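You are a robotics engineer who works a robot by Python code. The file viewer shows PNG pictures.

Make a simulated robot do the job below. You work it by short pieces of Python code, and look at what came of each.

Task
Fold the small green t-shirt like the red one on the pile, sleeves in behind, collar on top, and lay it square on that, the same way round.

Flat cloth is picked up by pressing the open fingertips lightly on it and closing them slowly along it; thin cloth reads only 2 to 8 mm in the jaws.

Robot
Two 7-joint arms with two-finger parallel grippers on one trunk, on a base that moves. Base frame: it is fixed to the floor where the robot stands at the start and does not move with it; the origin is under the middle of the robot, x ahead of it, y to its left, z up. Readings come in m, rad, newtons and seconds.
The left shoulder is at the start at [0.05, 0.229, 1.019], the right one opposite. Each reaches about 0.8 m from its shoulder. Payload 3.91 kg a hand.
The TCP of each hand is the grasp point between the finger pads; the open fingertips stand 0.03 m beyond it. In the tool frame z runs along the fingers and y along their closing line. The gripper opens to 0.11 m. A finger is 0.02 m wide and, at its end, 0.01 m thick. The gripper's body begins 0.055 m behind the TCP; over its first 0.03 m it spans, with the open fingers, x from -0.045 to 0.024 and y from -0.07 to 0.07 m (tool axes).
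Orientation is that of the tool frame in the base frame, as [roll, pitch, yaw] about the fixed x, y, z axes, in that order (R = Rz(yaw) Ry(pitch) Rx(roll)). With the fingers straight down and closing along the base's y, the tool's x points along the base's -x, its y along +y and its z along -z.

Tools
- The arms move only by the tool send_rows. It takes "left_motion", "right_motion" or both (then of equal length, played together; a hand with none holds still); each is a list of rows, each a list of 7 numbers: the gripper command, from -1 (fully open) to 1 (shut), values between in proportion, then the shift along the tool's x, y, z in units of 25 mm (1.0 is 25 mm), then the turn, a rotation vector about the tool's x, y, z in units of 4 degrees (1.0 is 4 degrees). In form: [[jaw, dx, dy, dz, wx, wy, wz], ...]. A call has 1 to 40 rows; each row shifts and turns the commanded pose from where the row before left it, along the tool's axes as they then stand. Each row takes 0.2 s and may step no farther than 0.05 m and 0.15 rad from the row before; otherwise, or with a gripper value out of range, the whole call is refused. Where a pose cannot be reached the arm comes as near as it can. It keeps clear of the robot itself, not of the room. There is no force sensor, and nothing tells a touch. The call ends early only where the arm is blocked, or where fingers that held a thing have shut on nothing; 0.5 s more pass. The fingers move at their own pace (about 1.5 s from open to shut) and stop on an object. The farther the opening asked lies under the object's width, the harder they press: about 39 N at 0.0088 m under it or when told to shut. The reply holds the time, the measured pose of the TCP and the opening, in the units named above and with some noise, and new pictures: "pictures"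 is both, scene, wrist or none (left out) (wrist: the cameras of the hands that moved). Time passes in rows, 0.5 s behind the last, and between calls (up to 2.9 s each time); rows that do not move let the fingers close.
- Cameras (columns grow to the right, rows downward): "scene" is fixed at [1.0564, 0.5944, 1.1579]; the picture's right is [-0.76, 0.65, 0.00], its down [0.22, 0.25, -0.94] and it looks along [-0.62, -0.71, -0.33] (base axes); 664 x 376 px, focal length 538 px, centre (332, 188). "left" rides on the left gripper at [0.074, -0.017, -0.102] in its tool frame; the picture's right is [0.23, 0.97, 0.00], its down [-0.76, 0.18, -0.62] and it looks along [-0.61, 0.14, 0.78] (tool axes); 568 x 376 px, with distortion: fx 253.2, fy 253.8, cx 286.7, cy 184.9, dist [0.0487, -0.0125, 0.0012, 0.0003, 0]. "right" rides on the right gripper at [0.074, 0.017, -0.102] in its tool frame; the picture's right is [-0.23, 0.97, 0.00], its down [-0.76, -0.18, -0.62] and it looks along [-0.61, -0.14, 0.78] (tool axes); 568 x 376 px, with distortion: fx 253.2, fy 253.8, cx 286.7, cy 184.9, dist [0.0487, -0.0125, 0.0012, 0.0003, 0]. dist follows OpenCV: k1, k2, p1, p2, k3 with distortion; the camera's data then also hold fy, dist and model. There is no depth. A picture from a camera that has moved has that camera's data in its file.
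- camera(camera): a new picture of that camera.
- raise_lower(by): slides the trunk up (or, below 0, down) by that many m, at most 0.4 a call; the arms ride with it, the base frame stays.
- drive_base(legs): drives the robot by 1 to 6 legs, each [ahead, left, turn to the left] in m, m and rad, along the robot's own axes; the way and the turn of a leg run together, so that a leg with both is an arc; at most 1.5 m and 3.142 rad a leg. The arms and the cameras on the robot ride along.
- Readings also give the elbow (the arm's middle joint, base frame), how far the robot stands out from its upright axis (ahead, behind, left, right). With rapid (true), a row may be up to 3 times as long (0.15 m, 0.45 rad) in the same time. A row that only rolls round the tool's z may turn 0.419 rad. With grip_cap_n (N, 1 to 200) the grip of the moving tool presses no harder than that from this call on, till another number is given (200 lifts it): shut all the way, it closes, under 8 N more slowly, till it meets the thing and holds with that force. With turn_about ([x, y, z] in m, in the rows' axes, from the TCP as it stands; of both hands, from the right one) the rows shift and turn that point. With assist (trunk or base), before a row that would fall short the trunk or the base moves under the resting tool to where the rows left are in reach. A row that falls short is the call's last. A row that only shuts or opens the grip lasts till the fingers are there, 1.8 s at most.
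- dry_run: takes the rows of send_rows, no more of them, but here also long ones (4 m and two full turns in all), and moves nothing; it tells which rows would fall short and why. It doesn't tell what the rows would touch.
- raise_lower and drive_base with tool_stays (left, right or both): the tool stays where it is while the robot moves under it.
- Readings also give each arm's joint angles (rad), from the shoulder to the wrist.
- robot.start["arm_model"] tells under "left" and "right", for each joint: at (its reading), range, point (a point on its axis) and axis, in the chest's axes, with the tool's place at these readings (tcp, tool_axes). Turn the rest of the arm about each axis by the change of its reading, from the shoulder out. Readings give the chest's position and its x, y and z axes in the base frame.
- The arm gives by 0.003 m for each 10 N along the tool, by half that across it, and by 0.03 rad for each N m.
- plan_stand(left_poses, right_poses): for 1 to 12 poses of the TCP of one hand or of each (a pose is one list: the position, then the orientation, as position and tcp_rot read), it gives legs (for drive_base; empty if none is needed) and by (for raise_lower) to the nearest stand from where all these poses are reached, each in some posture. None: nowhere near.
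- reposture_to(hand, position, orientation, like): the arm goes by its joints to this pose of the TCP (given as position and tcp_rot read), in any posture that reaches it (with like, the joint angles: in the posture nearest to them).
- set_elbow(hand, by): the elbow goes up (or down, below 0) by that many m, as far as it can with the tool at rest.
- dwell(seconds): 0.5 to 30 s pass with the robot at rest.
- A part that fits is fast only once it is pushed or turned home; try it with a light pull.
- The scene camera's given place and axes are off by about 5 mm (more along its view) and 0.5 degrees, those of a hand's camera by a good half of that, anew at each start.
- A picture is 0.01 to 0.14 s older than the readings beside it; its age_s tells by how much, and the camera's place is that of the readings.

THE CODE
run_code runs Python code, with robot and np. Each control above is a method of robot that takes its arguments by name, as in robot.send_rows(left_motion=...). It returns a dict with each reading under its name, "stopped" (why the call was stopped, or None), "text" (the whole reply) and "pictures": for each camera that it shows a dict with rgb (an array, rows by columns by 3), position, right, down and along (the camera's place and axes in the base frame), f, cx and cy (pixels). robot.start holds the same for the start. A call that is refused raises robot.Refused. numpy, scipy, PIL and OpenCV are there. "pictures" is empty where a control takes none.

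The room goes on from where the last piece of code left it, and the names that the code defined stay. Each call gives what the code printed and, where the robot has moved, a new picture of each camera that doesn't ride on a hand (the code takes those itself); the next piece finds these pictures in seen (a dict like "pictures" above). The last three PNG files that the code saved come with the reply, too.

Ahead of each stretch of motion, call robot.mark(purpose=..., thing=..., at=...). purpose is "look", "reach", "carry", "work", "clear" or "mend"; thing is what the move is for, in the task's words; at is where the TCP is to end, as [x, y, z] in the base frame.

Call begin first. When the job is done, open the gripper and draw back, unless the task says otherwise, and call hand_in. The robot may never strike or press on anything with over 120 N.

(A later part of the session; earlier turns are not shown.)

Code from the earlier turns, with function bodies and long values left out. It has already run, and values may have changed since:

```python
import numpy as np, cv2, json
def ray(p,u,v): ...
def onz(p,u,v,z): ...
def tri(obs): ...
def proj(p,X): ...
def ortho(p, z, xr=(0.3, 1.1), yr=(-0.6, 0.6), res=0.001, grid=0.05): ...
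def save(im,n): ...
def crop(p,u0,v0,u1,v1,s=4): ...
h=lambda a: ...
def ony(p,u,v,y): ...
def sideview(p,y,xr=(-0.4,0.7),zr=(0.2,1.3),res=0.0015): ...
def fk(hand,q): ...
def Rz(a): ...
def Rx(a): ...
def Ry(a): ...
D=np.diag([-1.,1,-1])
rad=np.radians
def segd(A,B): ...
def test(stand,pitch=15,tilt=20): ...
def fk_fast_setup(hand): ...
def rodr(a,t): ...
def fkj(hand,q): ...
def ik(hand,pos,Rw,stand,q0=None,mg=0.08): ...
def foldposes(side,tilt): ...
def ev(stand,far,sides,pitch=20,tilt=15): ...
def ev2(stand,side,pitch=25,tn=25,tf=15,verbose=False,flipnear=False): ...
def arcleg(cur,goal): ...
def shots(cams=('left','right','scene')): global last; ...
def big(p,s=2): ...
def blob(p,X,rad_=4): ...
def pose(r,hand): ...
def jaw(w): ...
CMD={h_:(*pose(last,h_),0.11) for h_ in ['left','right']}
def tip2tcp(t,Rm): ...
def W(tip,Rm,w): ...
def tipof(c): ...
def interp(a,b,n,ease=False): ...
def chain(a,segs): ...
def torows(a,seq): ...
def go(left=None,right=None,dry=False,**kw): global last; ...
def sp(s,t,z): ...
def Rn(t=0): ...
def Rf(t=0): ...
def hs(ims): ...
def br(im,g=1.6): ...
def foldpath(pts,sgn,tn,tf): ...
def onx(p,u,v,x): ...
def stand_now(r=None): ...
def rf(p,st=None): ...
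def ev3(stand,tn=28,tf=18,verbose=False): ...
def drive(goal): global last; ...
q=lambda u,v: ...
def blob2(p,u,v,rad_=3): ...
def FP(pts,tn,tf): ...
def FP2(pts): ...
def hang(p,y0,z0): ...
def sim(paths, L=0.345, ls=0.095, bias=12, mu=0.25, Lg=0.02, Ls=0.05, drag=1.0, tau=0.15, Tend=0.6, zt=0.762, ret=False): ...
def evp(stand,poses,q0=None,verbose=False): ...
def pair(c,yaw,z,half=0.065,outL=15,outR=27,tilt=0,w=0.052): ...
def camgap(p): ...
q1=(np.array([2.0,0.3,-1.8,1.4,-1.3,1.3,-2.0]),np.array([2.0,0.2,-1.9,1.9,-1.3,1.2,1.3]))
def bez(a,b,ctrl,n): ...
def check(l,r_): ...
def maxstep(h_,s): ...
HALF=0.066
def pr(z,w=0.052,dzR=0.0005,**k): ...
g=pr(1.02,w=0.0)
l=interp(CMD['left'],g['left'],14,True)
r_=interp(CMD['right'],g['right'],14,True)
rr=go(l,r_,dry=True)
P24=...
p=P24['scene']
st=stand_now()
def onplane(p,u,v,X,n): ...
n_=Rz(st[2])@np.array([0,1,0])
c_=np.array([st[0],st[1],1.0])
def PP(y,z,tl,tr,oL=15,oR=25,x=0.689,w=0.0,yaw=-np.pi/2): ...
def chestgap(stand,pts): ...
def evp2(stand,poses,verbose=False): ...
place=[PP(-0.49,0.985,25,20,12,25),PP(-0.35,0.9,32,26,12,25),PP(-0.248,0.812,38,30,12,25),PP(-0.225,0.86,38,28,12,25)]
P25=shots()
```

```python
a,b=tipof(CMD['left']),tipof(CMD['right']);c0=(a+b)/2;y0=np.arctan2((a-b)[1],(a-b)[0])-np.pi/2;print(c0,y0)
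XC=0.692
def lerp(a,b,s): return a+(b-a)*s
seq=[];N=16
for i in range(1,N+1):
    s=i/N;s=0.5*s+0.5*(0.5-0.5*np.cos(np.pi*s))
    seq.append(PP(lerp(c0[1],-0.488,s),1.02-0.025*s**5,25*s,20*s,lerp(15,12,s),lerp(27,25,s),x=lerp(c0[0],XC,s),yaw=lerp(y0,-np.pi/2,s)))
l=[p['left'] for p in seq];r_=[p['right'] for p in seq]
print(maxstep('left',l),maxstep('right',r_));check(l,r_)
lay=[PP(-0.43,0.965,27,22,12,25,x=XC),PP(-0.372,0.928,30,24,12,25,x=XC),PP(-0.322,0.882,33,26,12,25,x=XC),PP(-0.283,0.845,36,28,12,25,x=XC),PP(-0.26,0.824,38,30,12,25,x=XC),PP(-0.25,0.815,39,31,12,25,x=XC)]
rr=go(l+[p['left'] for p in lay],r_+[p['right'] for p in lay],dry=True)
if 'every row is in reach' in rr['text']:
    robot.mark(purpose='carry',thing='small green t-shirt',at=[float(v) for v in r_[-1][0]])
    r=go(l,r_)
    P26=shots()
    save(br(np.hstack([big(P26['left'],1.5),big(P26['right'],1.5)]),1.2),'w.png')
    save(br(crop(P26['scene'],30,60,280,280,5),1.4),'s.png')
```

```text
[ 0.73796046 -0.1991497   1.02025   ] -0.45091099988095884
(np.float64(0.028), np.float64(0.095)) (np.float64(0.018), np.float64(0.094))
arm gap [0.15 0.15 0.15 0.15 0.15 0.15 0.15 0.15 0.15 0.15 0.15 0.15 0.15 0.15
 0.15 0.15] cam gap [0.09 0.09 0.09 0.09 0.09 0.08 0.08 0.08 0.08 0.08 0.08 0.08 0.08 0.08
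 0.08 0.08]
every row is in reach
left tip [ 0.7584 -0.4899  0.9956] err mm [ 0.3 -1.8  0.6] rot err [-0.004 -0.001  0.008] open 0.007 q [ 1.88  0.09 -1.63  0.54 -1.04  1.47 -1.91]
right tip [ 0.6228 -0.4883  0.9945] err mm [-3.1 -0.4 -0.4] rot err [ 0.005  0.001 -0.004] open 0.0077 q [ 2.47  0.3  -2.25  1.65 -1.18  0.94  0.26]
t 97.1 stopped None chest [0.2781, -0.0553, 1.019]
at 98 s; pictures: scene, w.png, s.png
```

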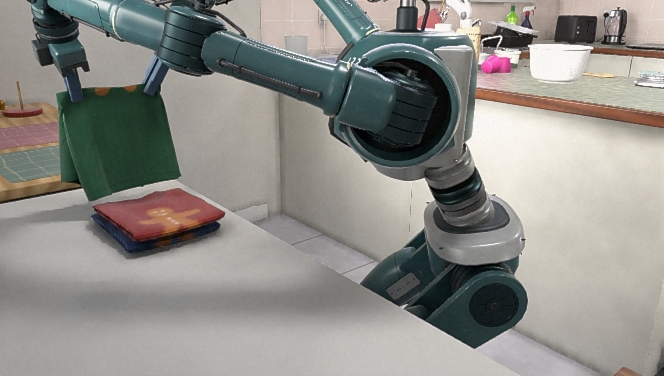

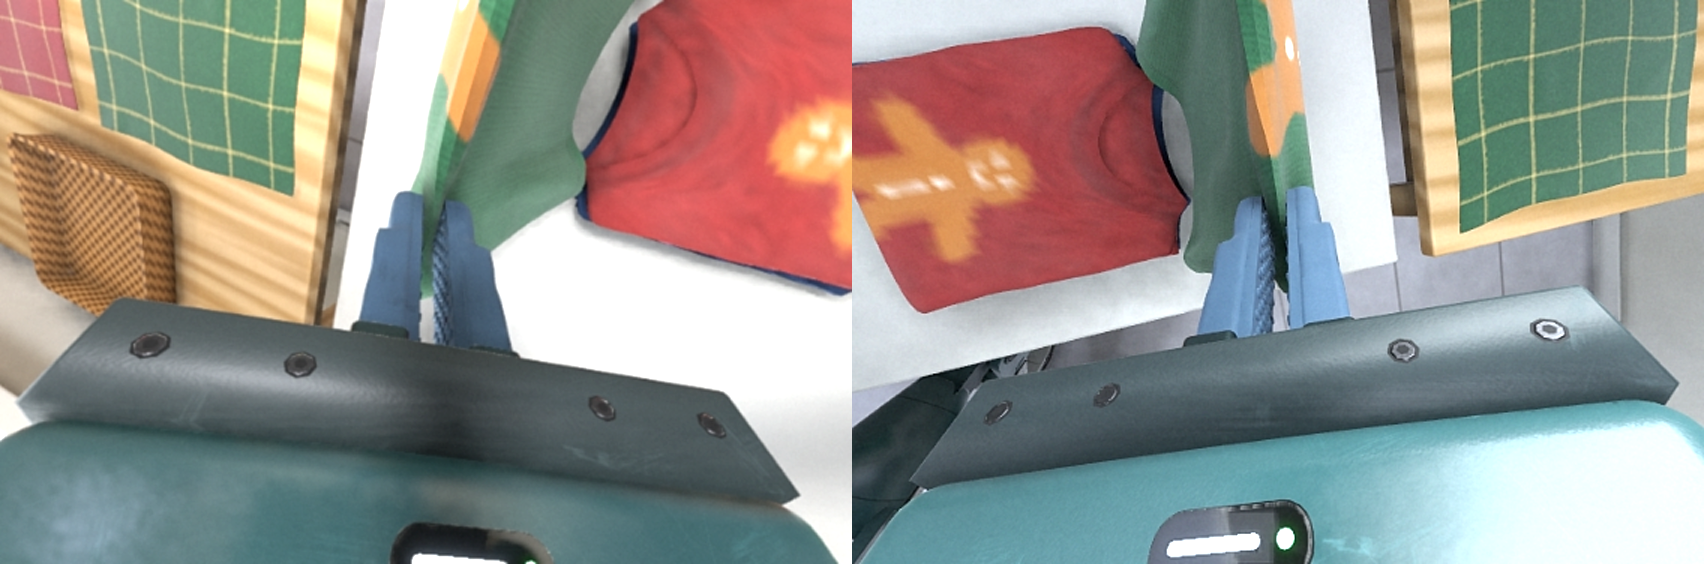

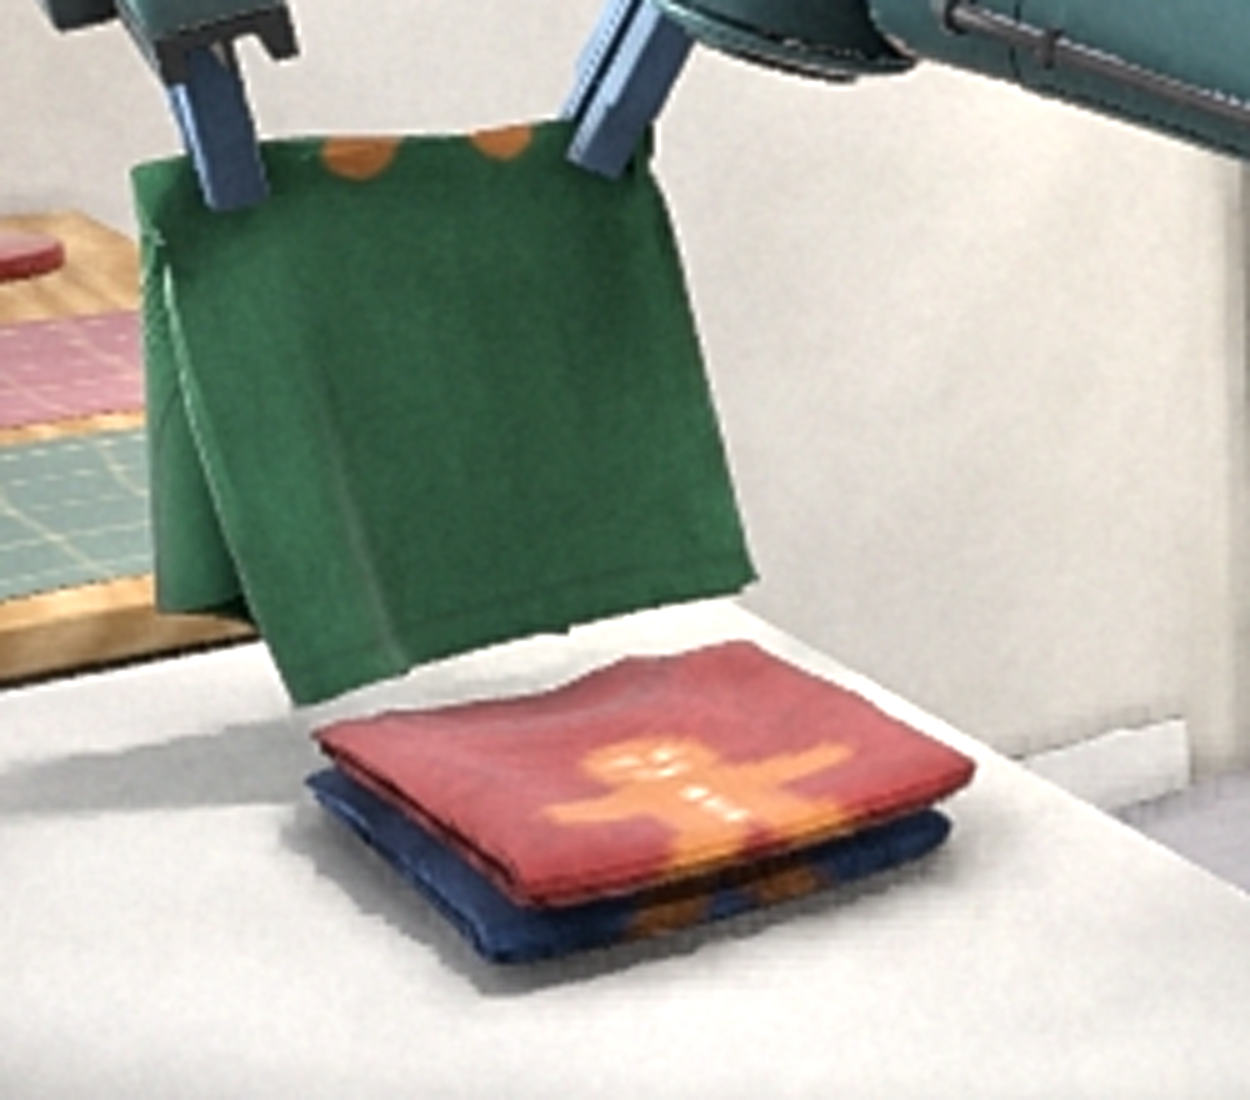

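```python
print(tri([(P26['scene'],90.5,201),(P26['left'],492/1.5,250/1.5)]),tri([(P26['scene'],181.5,176),(P26['right'],*q(1186,268))]))
pts=[(-0.44,0.963,27,22),(-0.39,0.938,29,23),(-0.348,0.903,32,25),(-0.313,0.872,34,27),(-0.285,0.846,36,28),(-0.266,0.828,38,30),(-0.254,0.817,39,31)]
lay=[PP(*p,12,25,x=XC+0.001) for p in pts]
l=[p['left'] for p in lay];r_=[p['right'] for p in lay]
rr=go(l,r_,dry=True)
if 'every row is in reach' in rr['text']:
    robot.mark(purpose='carry',thing='small green t-shirt',at=[float(v) for v in r_[-1][0]])
    r=go(l,r_,rapid=True)
    P27=shots()
    save(br(np.hstack([big(P27['left'],1.5),big(P27['right'],1.5)]),1.2),'w.png')
    save(br(crop(P27['scene'],50,130,280,280,6),1.4),'s.png')
    kw=dict(xr=(0.56,0.82),yr=(-0.49,-0.19),res=0.0005,grid=0.02)
    save(br(hs([ortho(P27['left'],0.812,**kw),ortho(P27['right'],0.812,**kw)]),1.2),'o.png')
```

```text
(array([ 0.79948489, -0.47501569,  0.79764649]), array([0.0337, 0.0337])) (array([ 0.58723687, -0.44004931,  0.80421819]), array([0.0004, 0.0004]))
every row is in reach
left tip [ 0.7582 -0.2569  0.8178] err mm [-1.1 -2.7  0.7] rot err [-0.006 -0.009  0.008] open 0.0073 q [ 1.64  1.18 -1.77  1.93 -1.26  0.78 -1.84]
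right tip [ 0.6257 -0.2535  0.8187] err mm [-1.2  0.5  1.8] rot err [ 0.004 -0.    -0.007] open 0.008 q [ 2.17 -0.3  -2.02  1.86 -1.75  1.21  1.31]
t 100.1 stopped None chest [0.278, -0.0554, 1.0196]
at 101 s; pictures: scene, w.png, s.png, o.png
```

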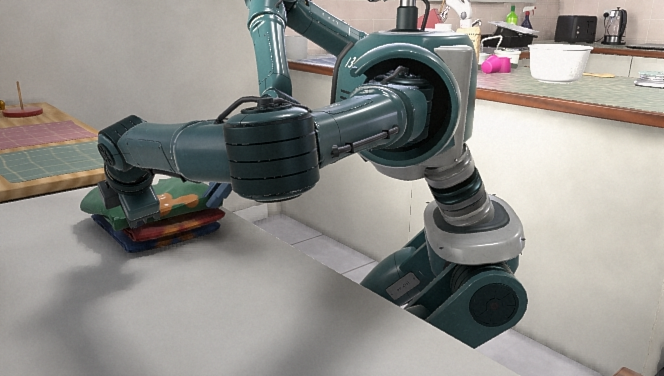

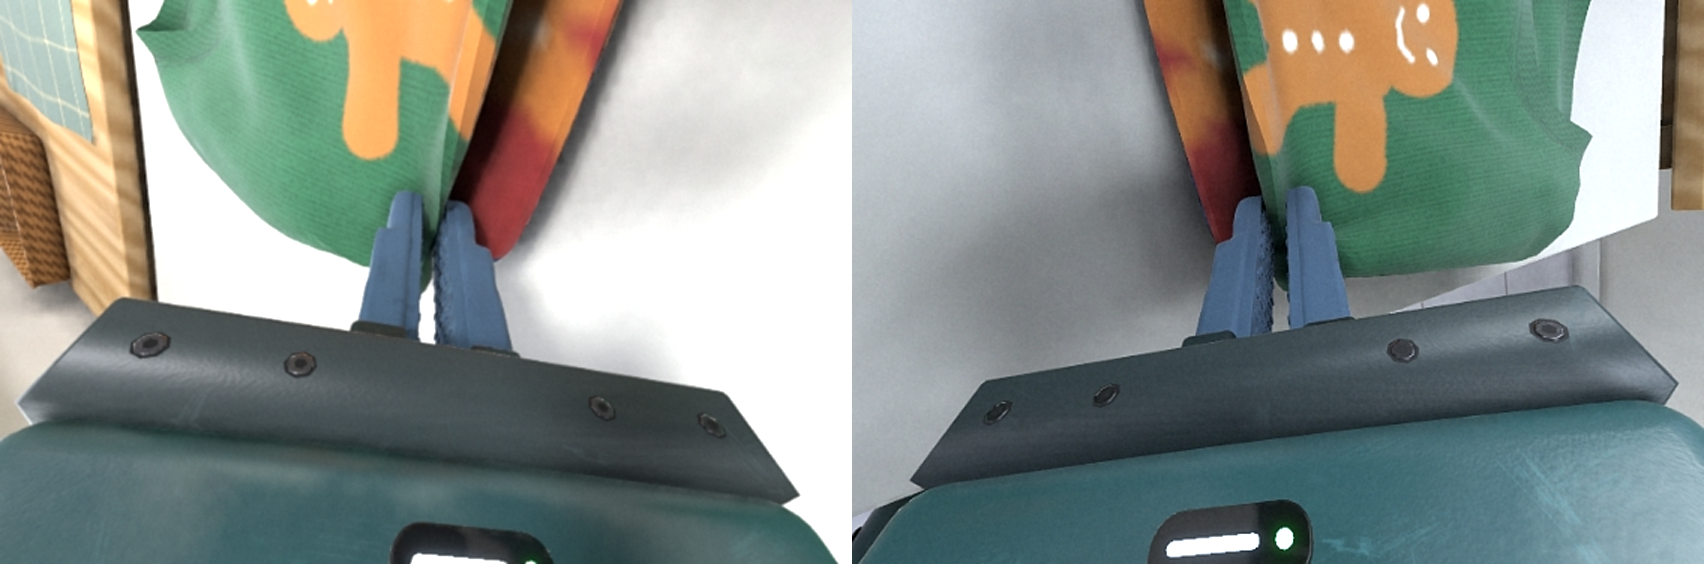

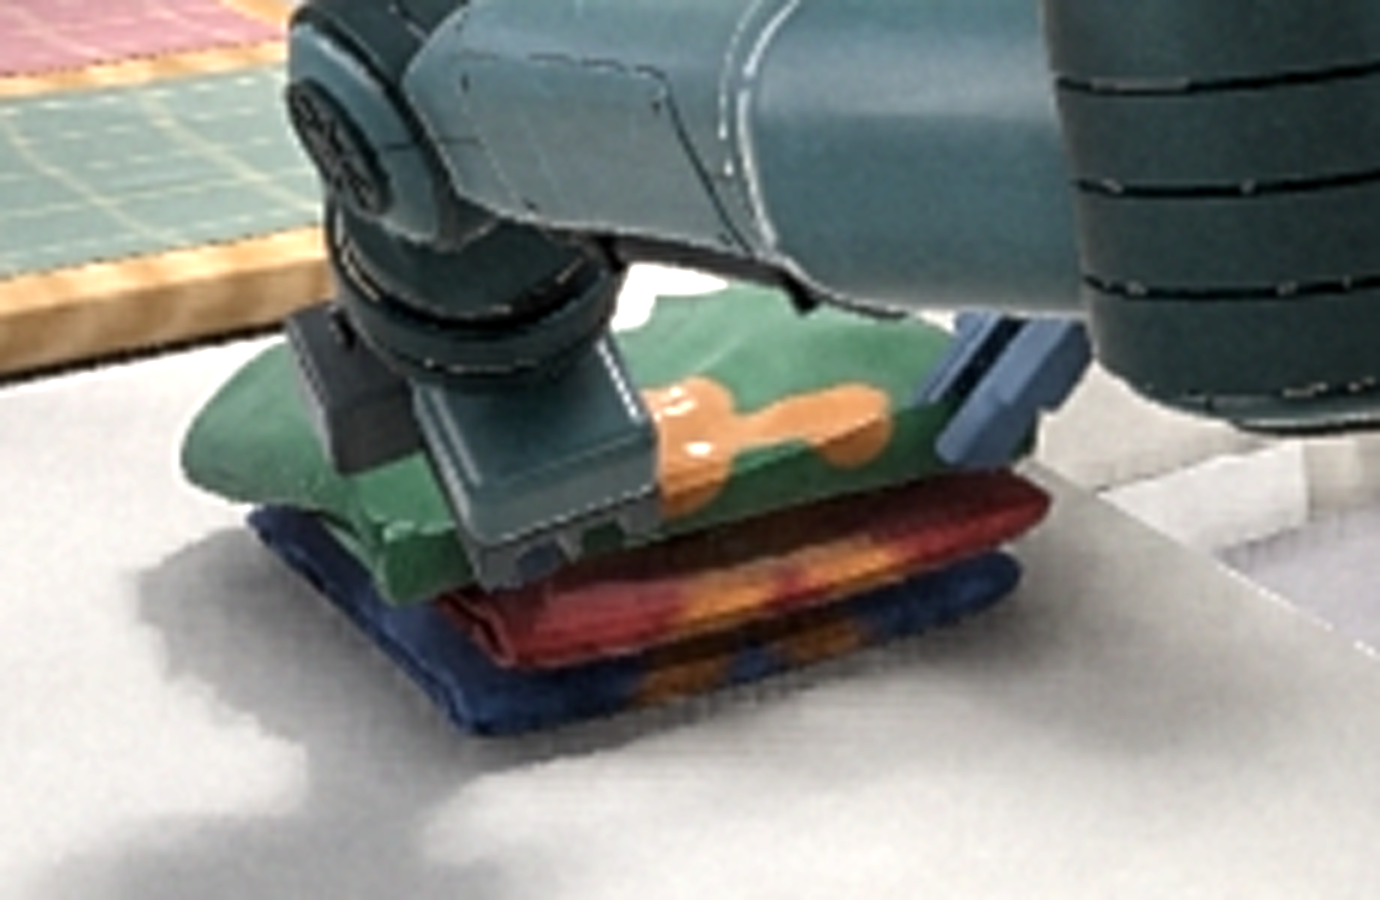

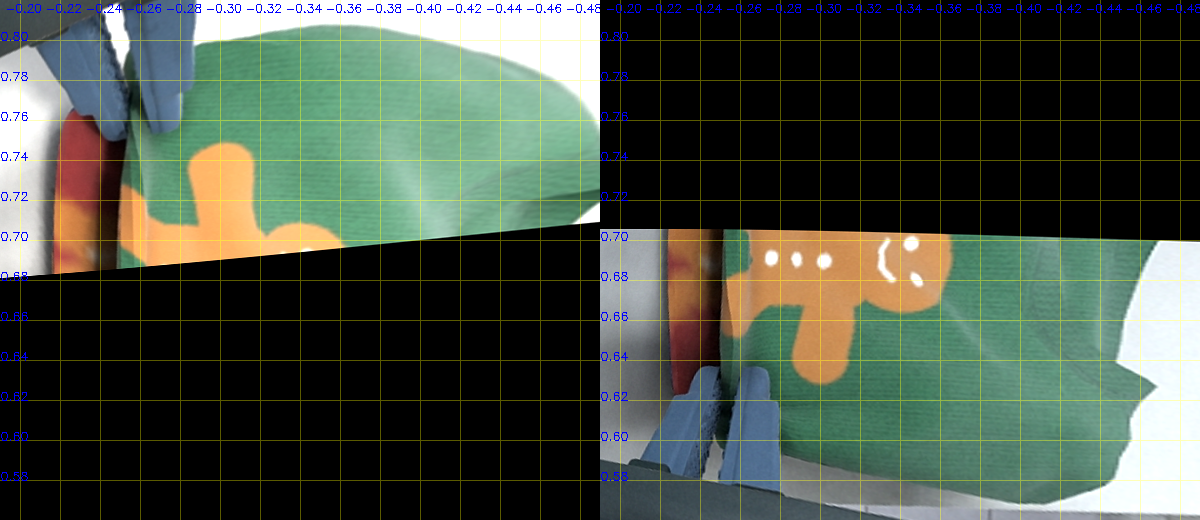

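```python
def PPh(y,z,tl,tr,oL,oR,x,w,half):
    a=pair((x,y),-np.pi/2,z,half=half,outL=oL,outR=oR,tilt=tl,w=w);b=pair((x,y),-np.pi/2,z,half=half,outL=oL,outR=oR,tilt=tr,w=w)
    return {'left':a['left'],'right':b['right']}
x_=XC+0.001
segs=[(PPh(-0.242,0.814,39,29,12,25,x_,0,HALF),2),(PPh(-0.234,0.820,39,28,12,25,x_,0.034,HALF),3),(PPh(-0.212,0.862,37,22,12,25,x_,0.04,HALF),3)]
l=chain(CMD['left'],[(s['left'],n) for s,n in segs]);r_=chain(CMD['right'],[(s['right'],n) for s,n in segs])
hv=PPh(-0.33,0.985,0,0,18,22,x_,0.07,0.09)
l+=bez(l[-1],hv['left'],(0.77,-0.23,0.96),10);r_+=bez(r_[-1],hv['right'],(0.615,-0.24,0.96),10)
check(l,r_)
rr=go(l,r_,dry=True)
if 'every row is in reach' in rr['text']:
    robot.mark(purpose='clear',thing='small green t-shirt',at=[float(v) for v in r_[-1][0]])
    r=go(l,r_)
    P28=shots()
    save(br(np.hstack([big(P28['left'],1.5),big(P28['right'],1.5)]),1.2),'w.png')
    save(br(crop(P28['scene'],50,130,280,280,6),1.4),'s.png')
    kw=dict(xr=(0.53,0.85),yr=(-0.49,-0.19),res=0.0005,grid=0.02)
    save(br(hs([ortho(P28['left'],0.815,**kw),ortho(P28['right'],0.815,**kw)]),1.2),'o.png')
```

```text
arm gap [0.15 0.15 0.15 0.15 0.15 0.15 0.15 0.15 0.15 0.16 0.16 0.17 0.18 0.18
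 0.19 0.19 0.2  0.2 ] cam gap [0.08 0.08 0.08 0.08 0.08 0.08 0.08 0.09 0.09 0.09 0.1  0.1  0.11 0.11
 0.12 0.12 0.13 0.13]
every row is in reach
left tip [ 0.7831 -0.3313  0.9849] err mm [-0.1 -1.2 -0. ] rot err [-0.002 -0.005  0.002] open 0.07 q [ 1.94  0.35 -1.73  0.8  -0.99  1.88 -1.83]
right tip [ 0.601  -0.3303  0.9852] err mm [-2.1 -0.4  0.2] rot err [ 0.005 -0.003 -0.002] open 0.0683 q [ 2.08  0.37 -1.59  1.8  -1.31  1.31  0.69]
t 105.0 stopped None chest [0.2782, -0.0552, 1.0192]
at 105 s; pictures: scene, w.png, s.png, o.png
```

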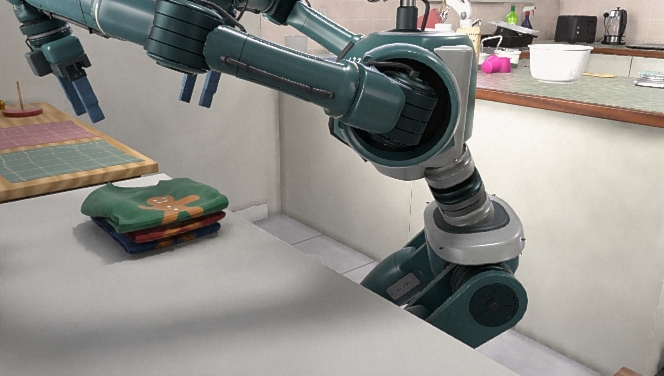

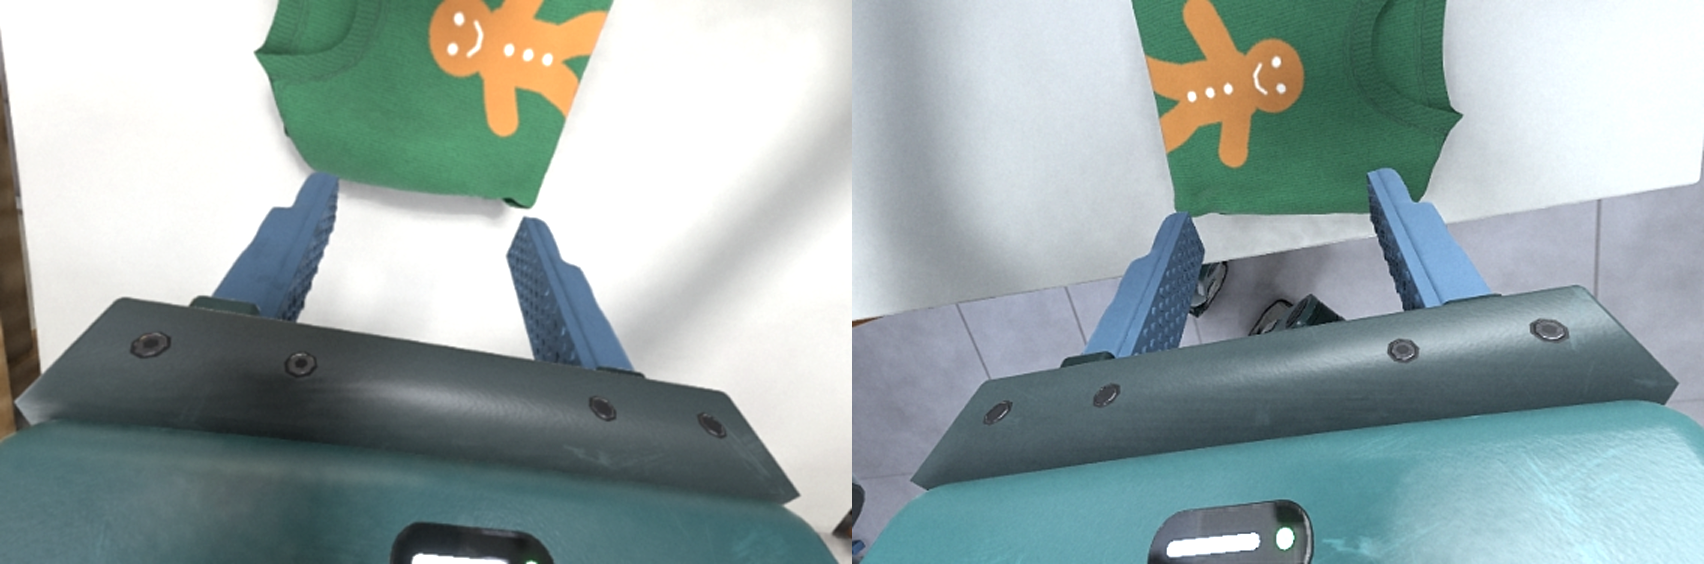

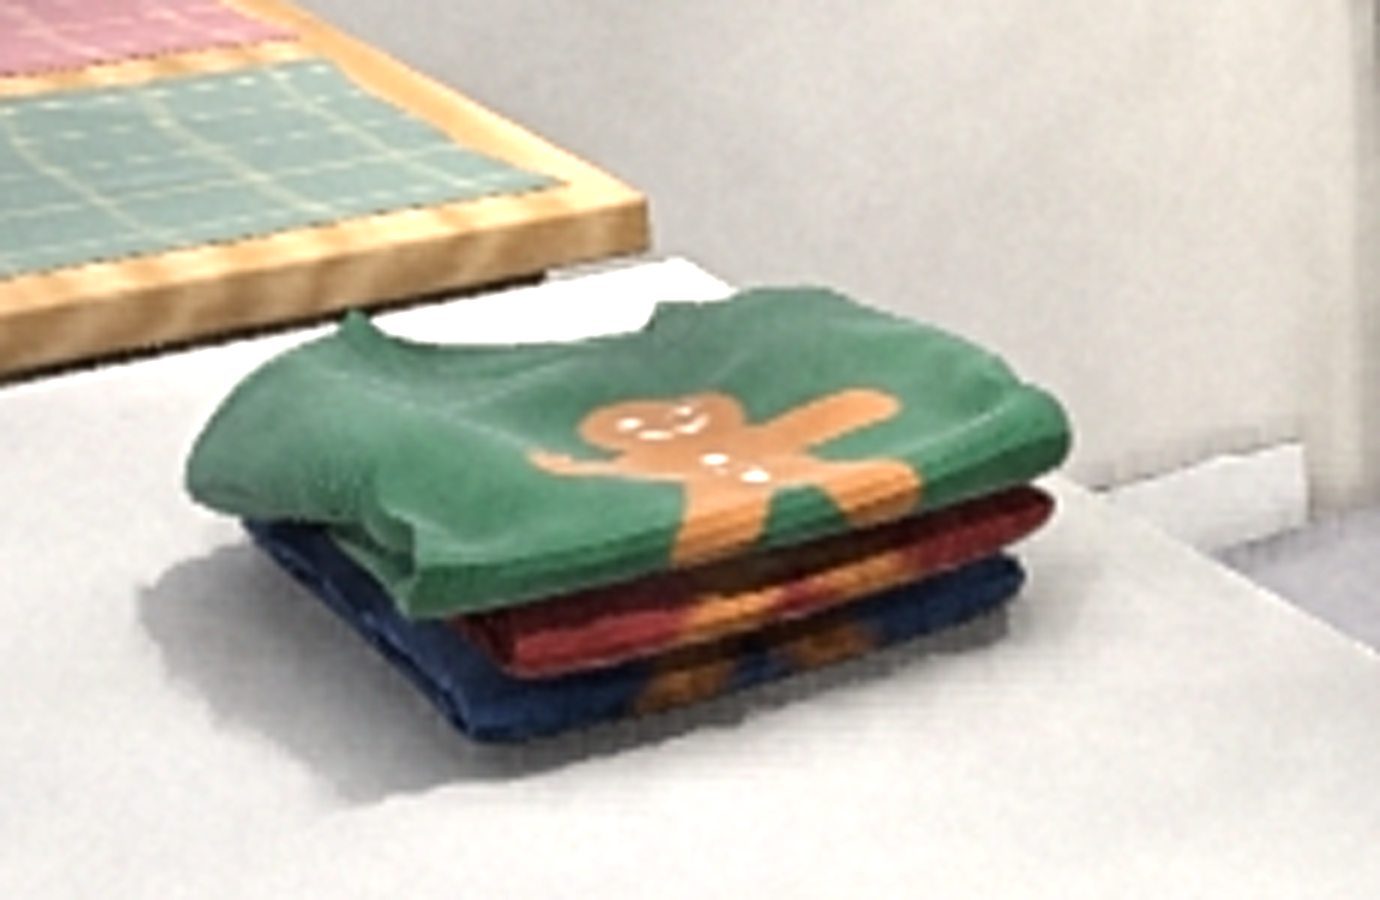

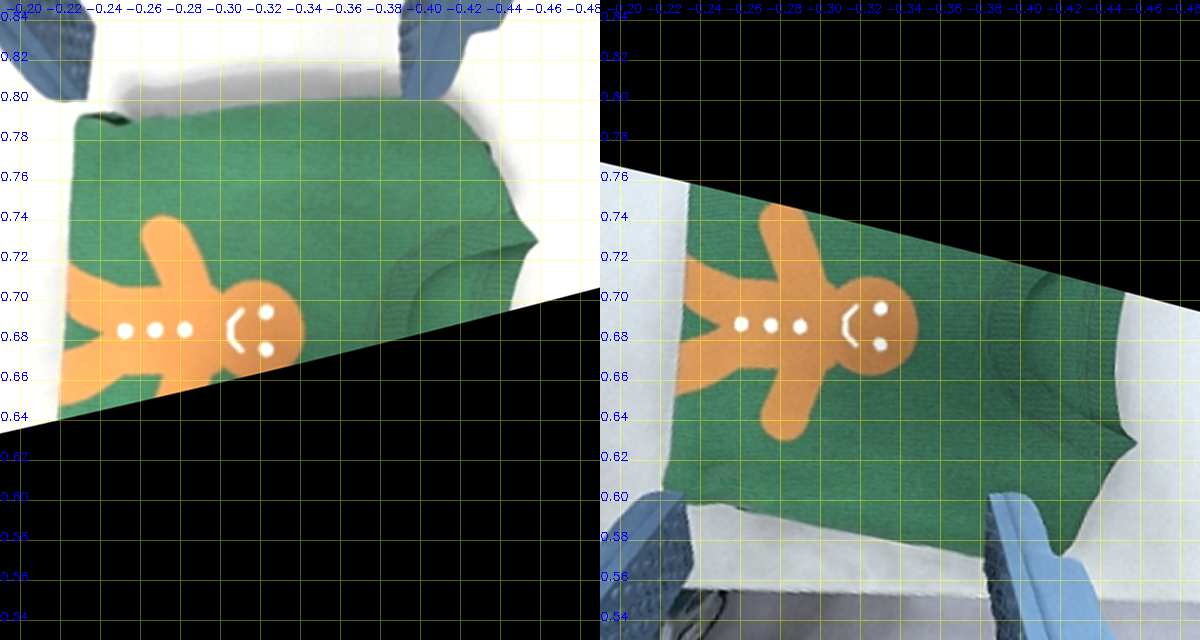

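```python
P28=shots()
PL,PR,PS=P28['left'],P28['right'],P28['scene']
f=lambda u,v:(u/1.5,v/1.5)
for nm,a,b in [('btn1',(509,50),(1229,89)),('btn2',(528,55),(1210,93)),('btn3',(547,60),(1192,97)),('eyeF',(452,48),(1276,62)),('eyeN',(459,19),(1281,89))]:
    A=blob2(PL,*f(*a),4);B=blob2(PR,*q(*b),4);print(nm,tri([(PL,*A),(PR,*B)]))
print('far neck pt',tri([(PL,*f(255,53)),(P27['left'],*f(135,32))]),tri([(PL,*f(255,53)),(PS,50+352/6,130+310/6)]))
print('near neck pt',tri([(PR,*q(1463,115)),(PS,50+660/6,130+300/6)]))
print('far fold corner',tri([(PL,*f(531,208)),(PS,50+415/6,130+600/6)]))
save(br(crop(PL,150,0,420,170,5),1.3),'a.png')
save(br(crop(PR,170,0,430,170,5),1.5),'b.png')
for h_ in CMD: print(h_,tipof(CMD[h_]).round(4),CMD[h_][2])
print(stand_now())
```

```text
btn1 (array([ 0.68629991, -0.28694817,  0.81959763]), array([0.0037, 0.0037]))
btn2 (array([ 0.68653265, -0.2729729 ,  0.82161183]), array([0.0037, 0.0037]))
btn3 (array([ 0.68662056, -0.25898421,  0.82401942]), array([0.0038, 0.0038]))
eyeF (array([ 0.69499209, -0.32693723,  0.8202535 ]), array([0.0036, 0.0036]))
eyeN (array([ 0.67706087, -0.32687995,  0.82151727]), array([0.0034, 0.0034]))
far neck pt (array([ 0.72933075, -0.45032632,  0.83762115]), array([0.0024, 0.0024])) (array([ 0.73149212, -0.45686611,  0.81890447]), array([0.0012, 0.0012]))
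near neck pt (array([ 0.62739027, -0.46389469,  0.79798172]), array([0.0015, 0.0015]))
far fold corner (array([ 0.79532465, -0.22718004,  0.8099238 ]), array([0.0026, 0.0026]))
left [ 0.783 -0.33   0.985] 0.07
right [ 0.603 -0.33   0.985] 0.07
(0.2782, -0.0552, np.float64(-0.7811555074791211), 1.0192)
at 105 s; pictures: a.png, b.png
```

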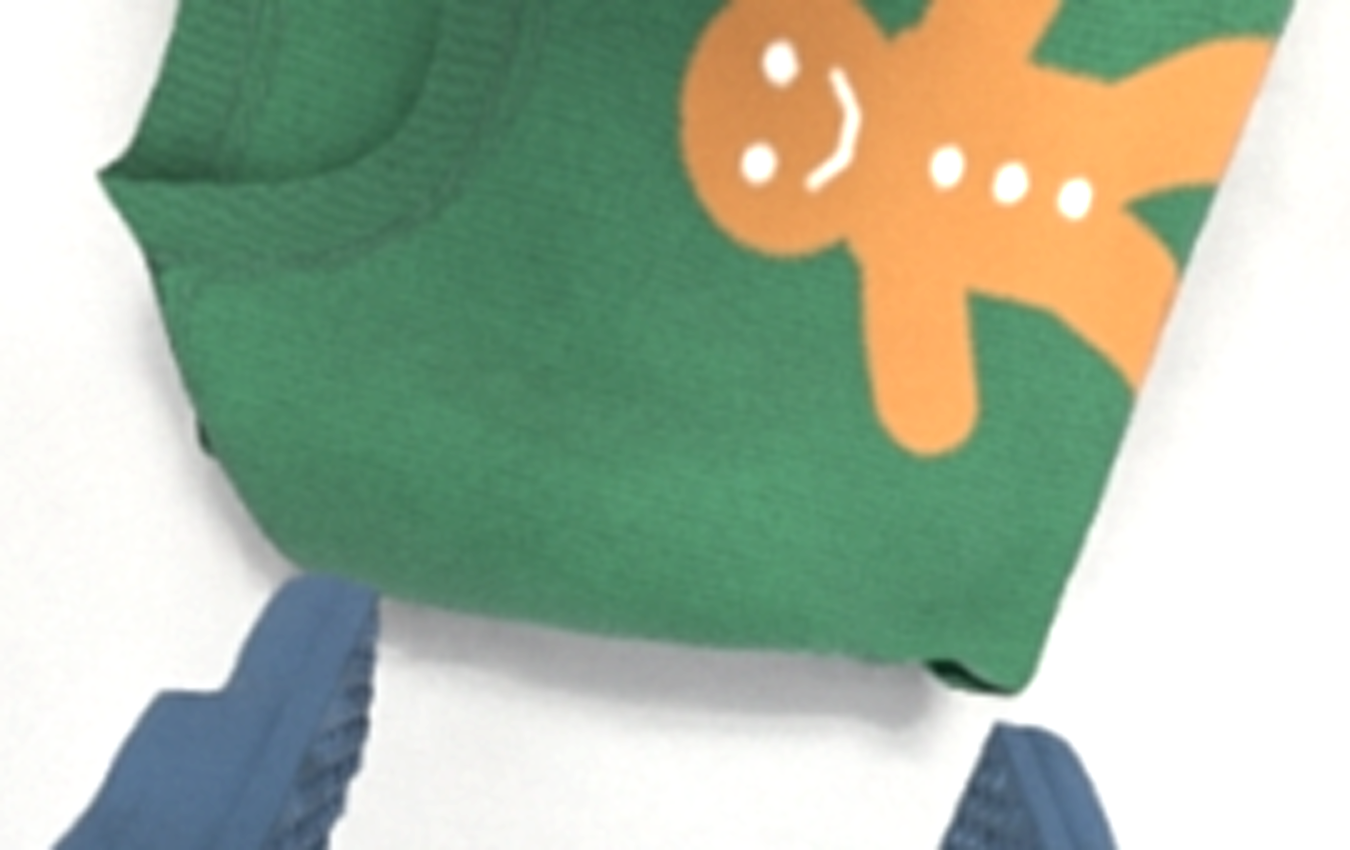

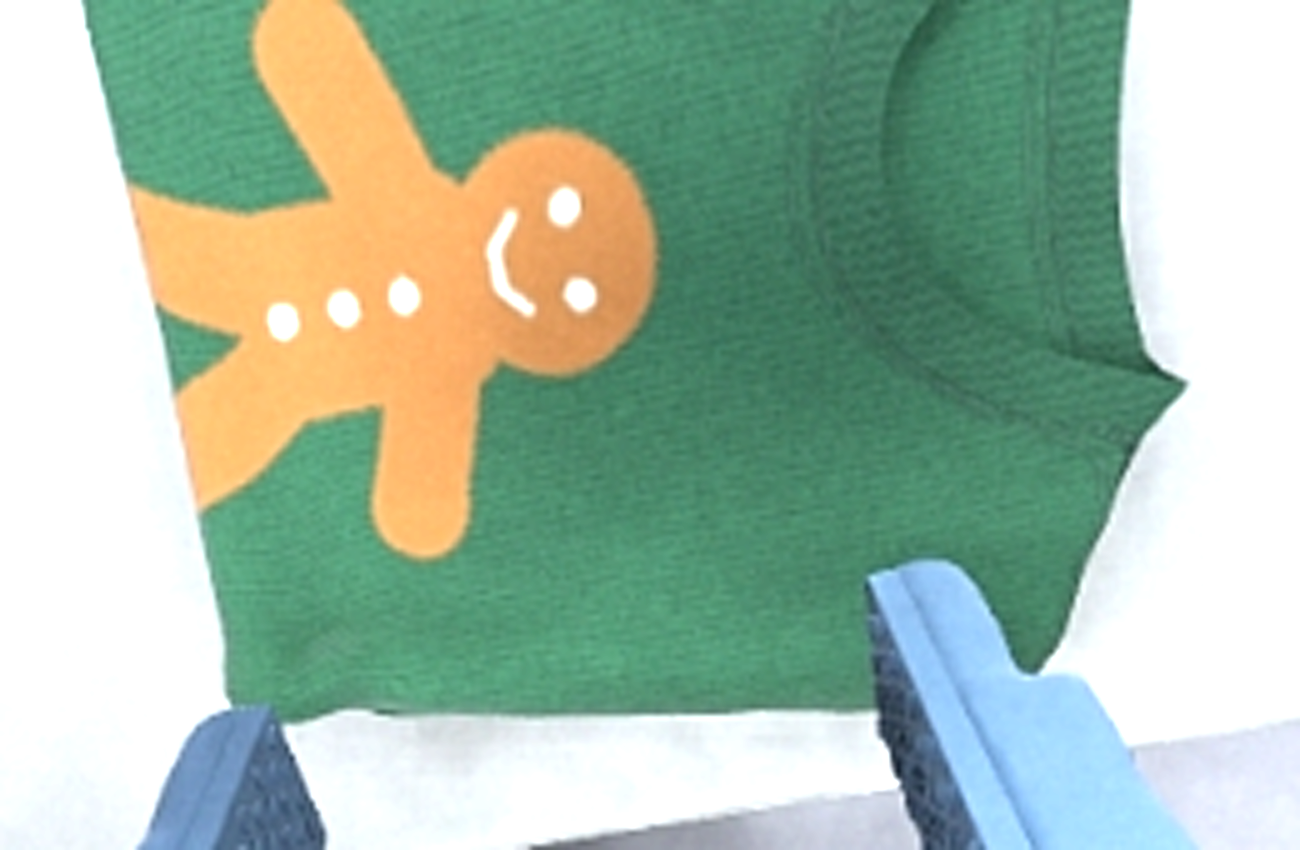

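```python
def G(tip,side,out,spin,lean=0,w=0.0):
    # side +1 far, -1 near; out: wrist tilts outward; spin: yaw about the finger axis; lean>0: wrist toward +y
    Rm=Rx(rad(-lean))@Ry(rad(side*out))@Rz(rad(spin))@D
    return W(np.array(tip,float),Rm,w)
def BK(xn,xf,y,z,out,k,lean=0,w=0,outf=None,yf=None,zf=None):
    return {'right':G((xn,y,z),-1,out,-270+180*k,lean,w),'left':G((xf,y if yf is None else yf,z if zf is None else zf),1,out if outf is None else outf,270-180*k,lean,w)}
t=BK(0.596,0.761,-0.41,0.81,12,0);print(t['right'][1].round(2),t['left'][1].round(2))
def bodypts(c,hand):
    s=-1 if hand=='left' else 1;P_=[]
    for x in (-0.045,0.024):
        for y in np.linspace(-0.07,0.07,7):
            for z in (-0.055,-0.085,-0.115): P_.append((x if abs(y)<0.03 else np.clip(x,-0.026,0.024),y,z))
    for x in (0.06,0.093):
        for y in (-0.018,0.018):
            for z in (-0.085,-0.122): P_.append((x,y+0.017*s,z))
    return c[0]+np.array(P_)@c[1].T
def handgap(p): return np.min(np.linalg.norm(bodypts(p['left'],'left')[:,None]-bodypts(p['right'],'right')[None],axis=2))
def ev4(stand,poses,q0,verbose=False):
    ql,qr=q0;E=0;C=1;Gp=1;M=9
    for p in poses:
        ql,e1,A=ik('left',*p['left'][:2],stand,ql,mg=0.04);qr,e2,B=ik('right',*p['right'][:2],stand,qr,mg=0.04)
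        E=max(E,e1,e2);Gp=min(Gp,chestgap(stand,np.vstack([np.linspace(B[3],B[5],8),np.linspace(B[5],B[7],5)])))
        def samp(P_): return np.vstack([np.linspace(P_[i],P_[j],10) for i,j in [(1,3),(3,5)]])
        C=min(C,np.min(np.linalg.norm(samp(A)[:,None]-np.vstack([samp(B),np.linspace(B[5],B[7],5)])[None],axis=2)))
        M=min(M,qr[1]+0.40,ql[3]-0.4,3-abs(ql[6]),3-abs(qr[6]),2-abs(ql[5]),2-abs(qr[5]))
        if verbose: print('%.3f %.3f'%(e1,e2),ql.round(2),qr.round(2),'hand gap %.3f'%handgap(p))
    return tuple(round(float(v),3) for v in (E,C,Gp,M))
q2=(np.array([1.9,0.3,-1.7,0.9,-1.0,1.6,2.7]),np.array([2.1,0.37,-1.6,1.8,-1.3,1.3,2.2]))
book=[BK(0.596,0.761,-0.412,0.812,12,0,5),BK(0.62,0.737,-0.412,0.815,20,0,5),BK(0.625,0.745,-0.355,0.93,25,0.2,5),BK(0.63,0.75,-0.235,0.98,25,0.5,0),BK(0.63,0.75,-0.12,0.93,28,0.8,-5),BK(0.63,0.75,-0.07,0.81,30,1,-8)]
ev4(stand_now(),book,q2,True)
for ps in (-15,-30,-45,-55):
  for xb in (0.24,0.28):
    if xb+0.09*np.cos(rad(ps))+0.21*abs(np.sin(rad(ps)))>0.51: continue
    print(ps,xb,[(round(float(yb),2),*v) for yb in np.arange(-0.24,0.14,0.02) for v in [ev4((xb,yb,rad(ps)),book,q2)] if v[0]<0.015])
```

```text
[[ 0.   -0.98  0.21]
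 [-1.   -0.    0.  ]
 [ 0.   -0.21 -0.98]] [[ 0.    0.98 -0.21]
 [ 1.   -0.    0.  ]
 [-0.   -0.21 -0.98]]
0.000 0.000 [ 1.7   0.24 -1.85  0.86 -1.09  1.43  2.91] [ 1.85  0.38 -1.88  1.75 -1.54  1.19  2.14] hand gap 0.063
0.000 0.000 [ 1.66  0.23 -1.79  0.82 -1.01  1.48  2.88] [ 1.83  0.39 -1.88  1.77 -1.65  1.08  2.19] hand gap 0.044
0.000 0.000 [ 1.81  0.41 -1.66  0.97 -0.95  1.71  2.32] [ 2.03  0.35 -1.73  1.83 -1.5   1.19  1.66] hand gap 0.063
0.000 0.000 [ 1.86  0.73 -1.52  1.33 -0.96  1.9   1.55] [ 2.11  0.12 -1.55  1.77 -1.38  1.27  0.93] hand gap 0.093
0.000 0.000 [ 1.71  1.07 -1.43  1.64 -0.98  1.97  0.62] [ 2.06 -0.13 -1.55  1.82 -1.55  1.15  0.35] hand gap 0.074
0.000 0.000 [ 1.44  1.23 -1.47  1.75 -1.14  1.8  -0.17] [ 1.94 -0.34 -1.81  1.85 -1.89  0.95  0.07] hand gap 0.084
code6:31: RuntimeWarning: divide by zero encountered in scalar divide
  dq*=min(1,0.4/np.abs(dq).max());q=np.clip(q+dq,lo,hi)
-15 0.24 [(-0.22, 0.004, 0.151, 0.121, 0.033), (-0.2, 0.008, 0.157, 0.121, 0.033)]
-15 0.28 [(-0.22, 0.014, 0.15, 0.085, 0.033), (-0.2, 0.0, 0.152, 0.082, 0.033), (-0.18, 0.0, 0.166, 0.079, 0.033), (-0.16, 0.007, 0.181, 0.081, 0.033)]
-30 0.24 [(-0.14, 0.0, 0.167, 0.103, 0.033), (-0.12, 0.005, 0.182, 0.104, 0.033)]
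-30 0.28 [(-0.14, 0.0, 0.155, 0.063, 0.034), (-0.12, 0.0, 0.172, 0.064, 0.033), (-0.1, 0.0, 0.189, 0.071, 0.033), (-0.08, 0.008, 0.206, 0.081, 0.033)]
-45 0.24 [(-0.06, 0.0, 0.183, 0.103, 0.033), (-0.04, 0.004, 0.2, 0.11, 0.033)]
-45 0.28 [(-0.08, 0.0, 0.151, 0.06, 0.033), (-0.06, 0.0, 0.17, 0.065, 0.033), (-0.04, 0.0, 0.189, 0.075, 0.035), (-0.02, 0.0, 0.209, 0.089, 0.045), (-0.0, 0.011, 0.228, 0.103, 0.05)]
-55 0.24 [(-0.02, 0.004, 0.183, 0.107, 0.033), (-0.0, 0.0, 0.199, 0.118, 0.033), (0.02, 0.01, 0.218, 0.128, 0.033)]
-55 0.28 [(-0.04, 0.002, 0.152, 0.066, 0.039), (-0.02, 0.0, 0.17, 0.073, 0.042), (-0.0, 0.0, 0.19, 0.084, 0.06), (0.02, 0.0, 0.209, 0.099, 0.075), (0.04, 0.006, 0.229, 0.115, 0.05)]
at 105 s; pictures: none, as the robot has not moved
```

```python
book=[BK(0.596,0.761,-0.412,0.812,12,0,3),BK(0.62,0.737,-0.412,0.815,17,0,3,outf=22),BK(0.625,0.745,-0.355,0.93,17,0.2,3,outf=24),BK(0.628,0.748,-0.30,0.965,17,0.33,2,outf=24),BK(0.63,0.75,-0.235,0.98,16,0.5,0,outf=24),BK(0.63,0.75,-0.165,0.96,16,0.67,-3,outf=24),BK(0.63,0.75,-0.12,0.93,16,0.8,-5,outf=24),BK(0.63,0.75,-0.075,0.82,16,1,-10,outf=26)]
print(ev4(stand_now(),book,q2,True))
N=14;l=[];r_=[]
for i in range(1,N+1):
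    s=i/N;s=0.5*s+0.5*(0.5-0.5*np.cos(np.pi*s));sz=s**1.8
    l.append(G((lerp(0.783,0.768,s)+0.03*np.sin(np.pi*s),lerp(-0.33,-0.417,s),lerp(0.985,0.872,sz)),1,lerp(18,12,s),270*s,3*s,lerp(0.07,0.058,s)))
    r_.append(G((lerp(0.603,0.592,s)-0.01*np.sin(np.pi*s),lerp(-0.33,-0.410,s),lerp(0.985,0.860,sz)),-1,lerp(22,12,s),-180-90*s,3*s,lerp(0.07,0.058,s)))
print(maxstep('left',l),maxstep('right',r_),[round(handgap({'left':a,'right':b}),3) for a,b in zip(l,r_)])
rr=go(l,r_,dry=True)
if 'every row is in reach' in rr['text']:
    robot.mark(purpose='mend',thing='shoulders of the green t-shirt',at=[float(v) for v in r_[-1][0]])
    r=go(l,r_,rapid=True)
    P29=shots()
    save(br(np.hstack([big(P29['left'],1.5),big(P29['right'],1.5)]),1.2),'w.png')
    save(br(crop(P29['scene'],30,110,280,280,6),1.4),'s.png')
```

```text
0.000 0.000 [ 1.69  0.2  -1.85  0.8  -1.09  1.47  2.89] [ 1.84  0.39 -1.87  1.74 -1.51  1.19  2.12] hand gap 0.063
0.000 0.000 [ 1.65  0.18 -1.79  0.71 -0.98  1.55  2.84] [ 1.82  0.38 -1.86  1.71 -1.57  1.12  2.13] hand gap 0.042
0.000 0.000 [ 1.82  0.39 -1.68  0.94 -0.95  1.73  2.33] [ 2.    0.28 -1.69  1.69 -1.37  1.31  1.56] hand gap 0.046
0.000 0.000 [ 1.87  0.55 -1.61  1.14 -0.95  1.81  2.01] [ 2.05  0.18 -1.6   1.66 -1.31  1.38  1.24] hand gap 0.073
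0.000 0.000 [ 1.87  0.73 -1.53  1.34 -0.96  1.9   1.55] [ 2.06  0.04 -1.51  1.61 -1.28  1.43  0.83] hand gap 0.069
0.000 0.000 [ 1.81  0.94 -1.46  1.55 -0.99  1.95  1.06] [ 2.02 -0.1  -1.47  1.62 -1.33  1.4   0.45] hand gap 0.061
0.000 0.000 [ 1.72  1.07 -1.42  1.69 -1.03  1.96  0.64] [ 1.96 -0.2  -1.48  1.62 -1.39  1.35  0.15] hand gap 0.045
0.000 0.000 [ 1.47  1.2  -1.47  1.79 -1.18  1.84 -0.1 ] [ 1.76 -0.3  -1.66  1.66 -1.6   1.15 -0.33] hand gap 0.051
(0.0, 0.205, 0.12, 0.039)
(np.float64(0.016), np.float64(0.429)) (np.float64(0.016), np.float64(0.143)) [np.float64(0.09), np.float64(0.105), np.float64(0.13), np.float64(0.128), np.float64(0.133), np.float64(0.143), np.float64(0.15), np.float64(0.148), np.float64(0.138), np.float64(0.124), np.float64(0.101), np.float64(0.084), np.float64(0.077), np.float64(0.076)]
every row is in reach
left tip [ 0.7686 -0.4185  0.872 ] err mm [ 0.5 -1.4 -0. ] rot err [-0.001 -0.004  0.005] open 0.0577 q [ 1.88  0.08 -2.22  0.65 -0.68  1.5   2.77]
right tip [ 0.5896 -0.4095  0.8595] err mm [-2.4  0.4 -0.5] rot err [ 0.005 -0.    -0.007] open 0.0592 q [ 2.    0.39 -1.92  1.75 -1.35  1.18  2.09]
t 108.4 stopped None chest [0.2781, -0.0552, 1.0194]
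at 108 s; pictures: scene, w.png, s.png
```

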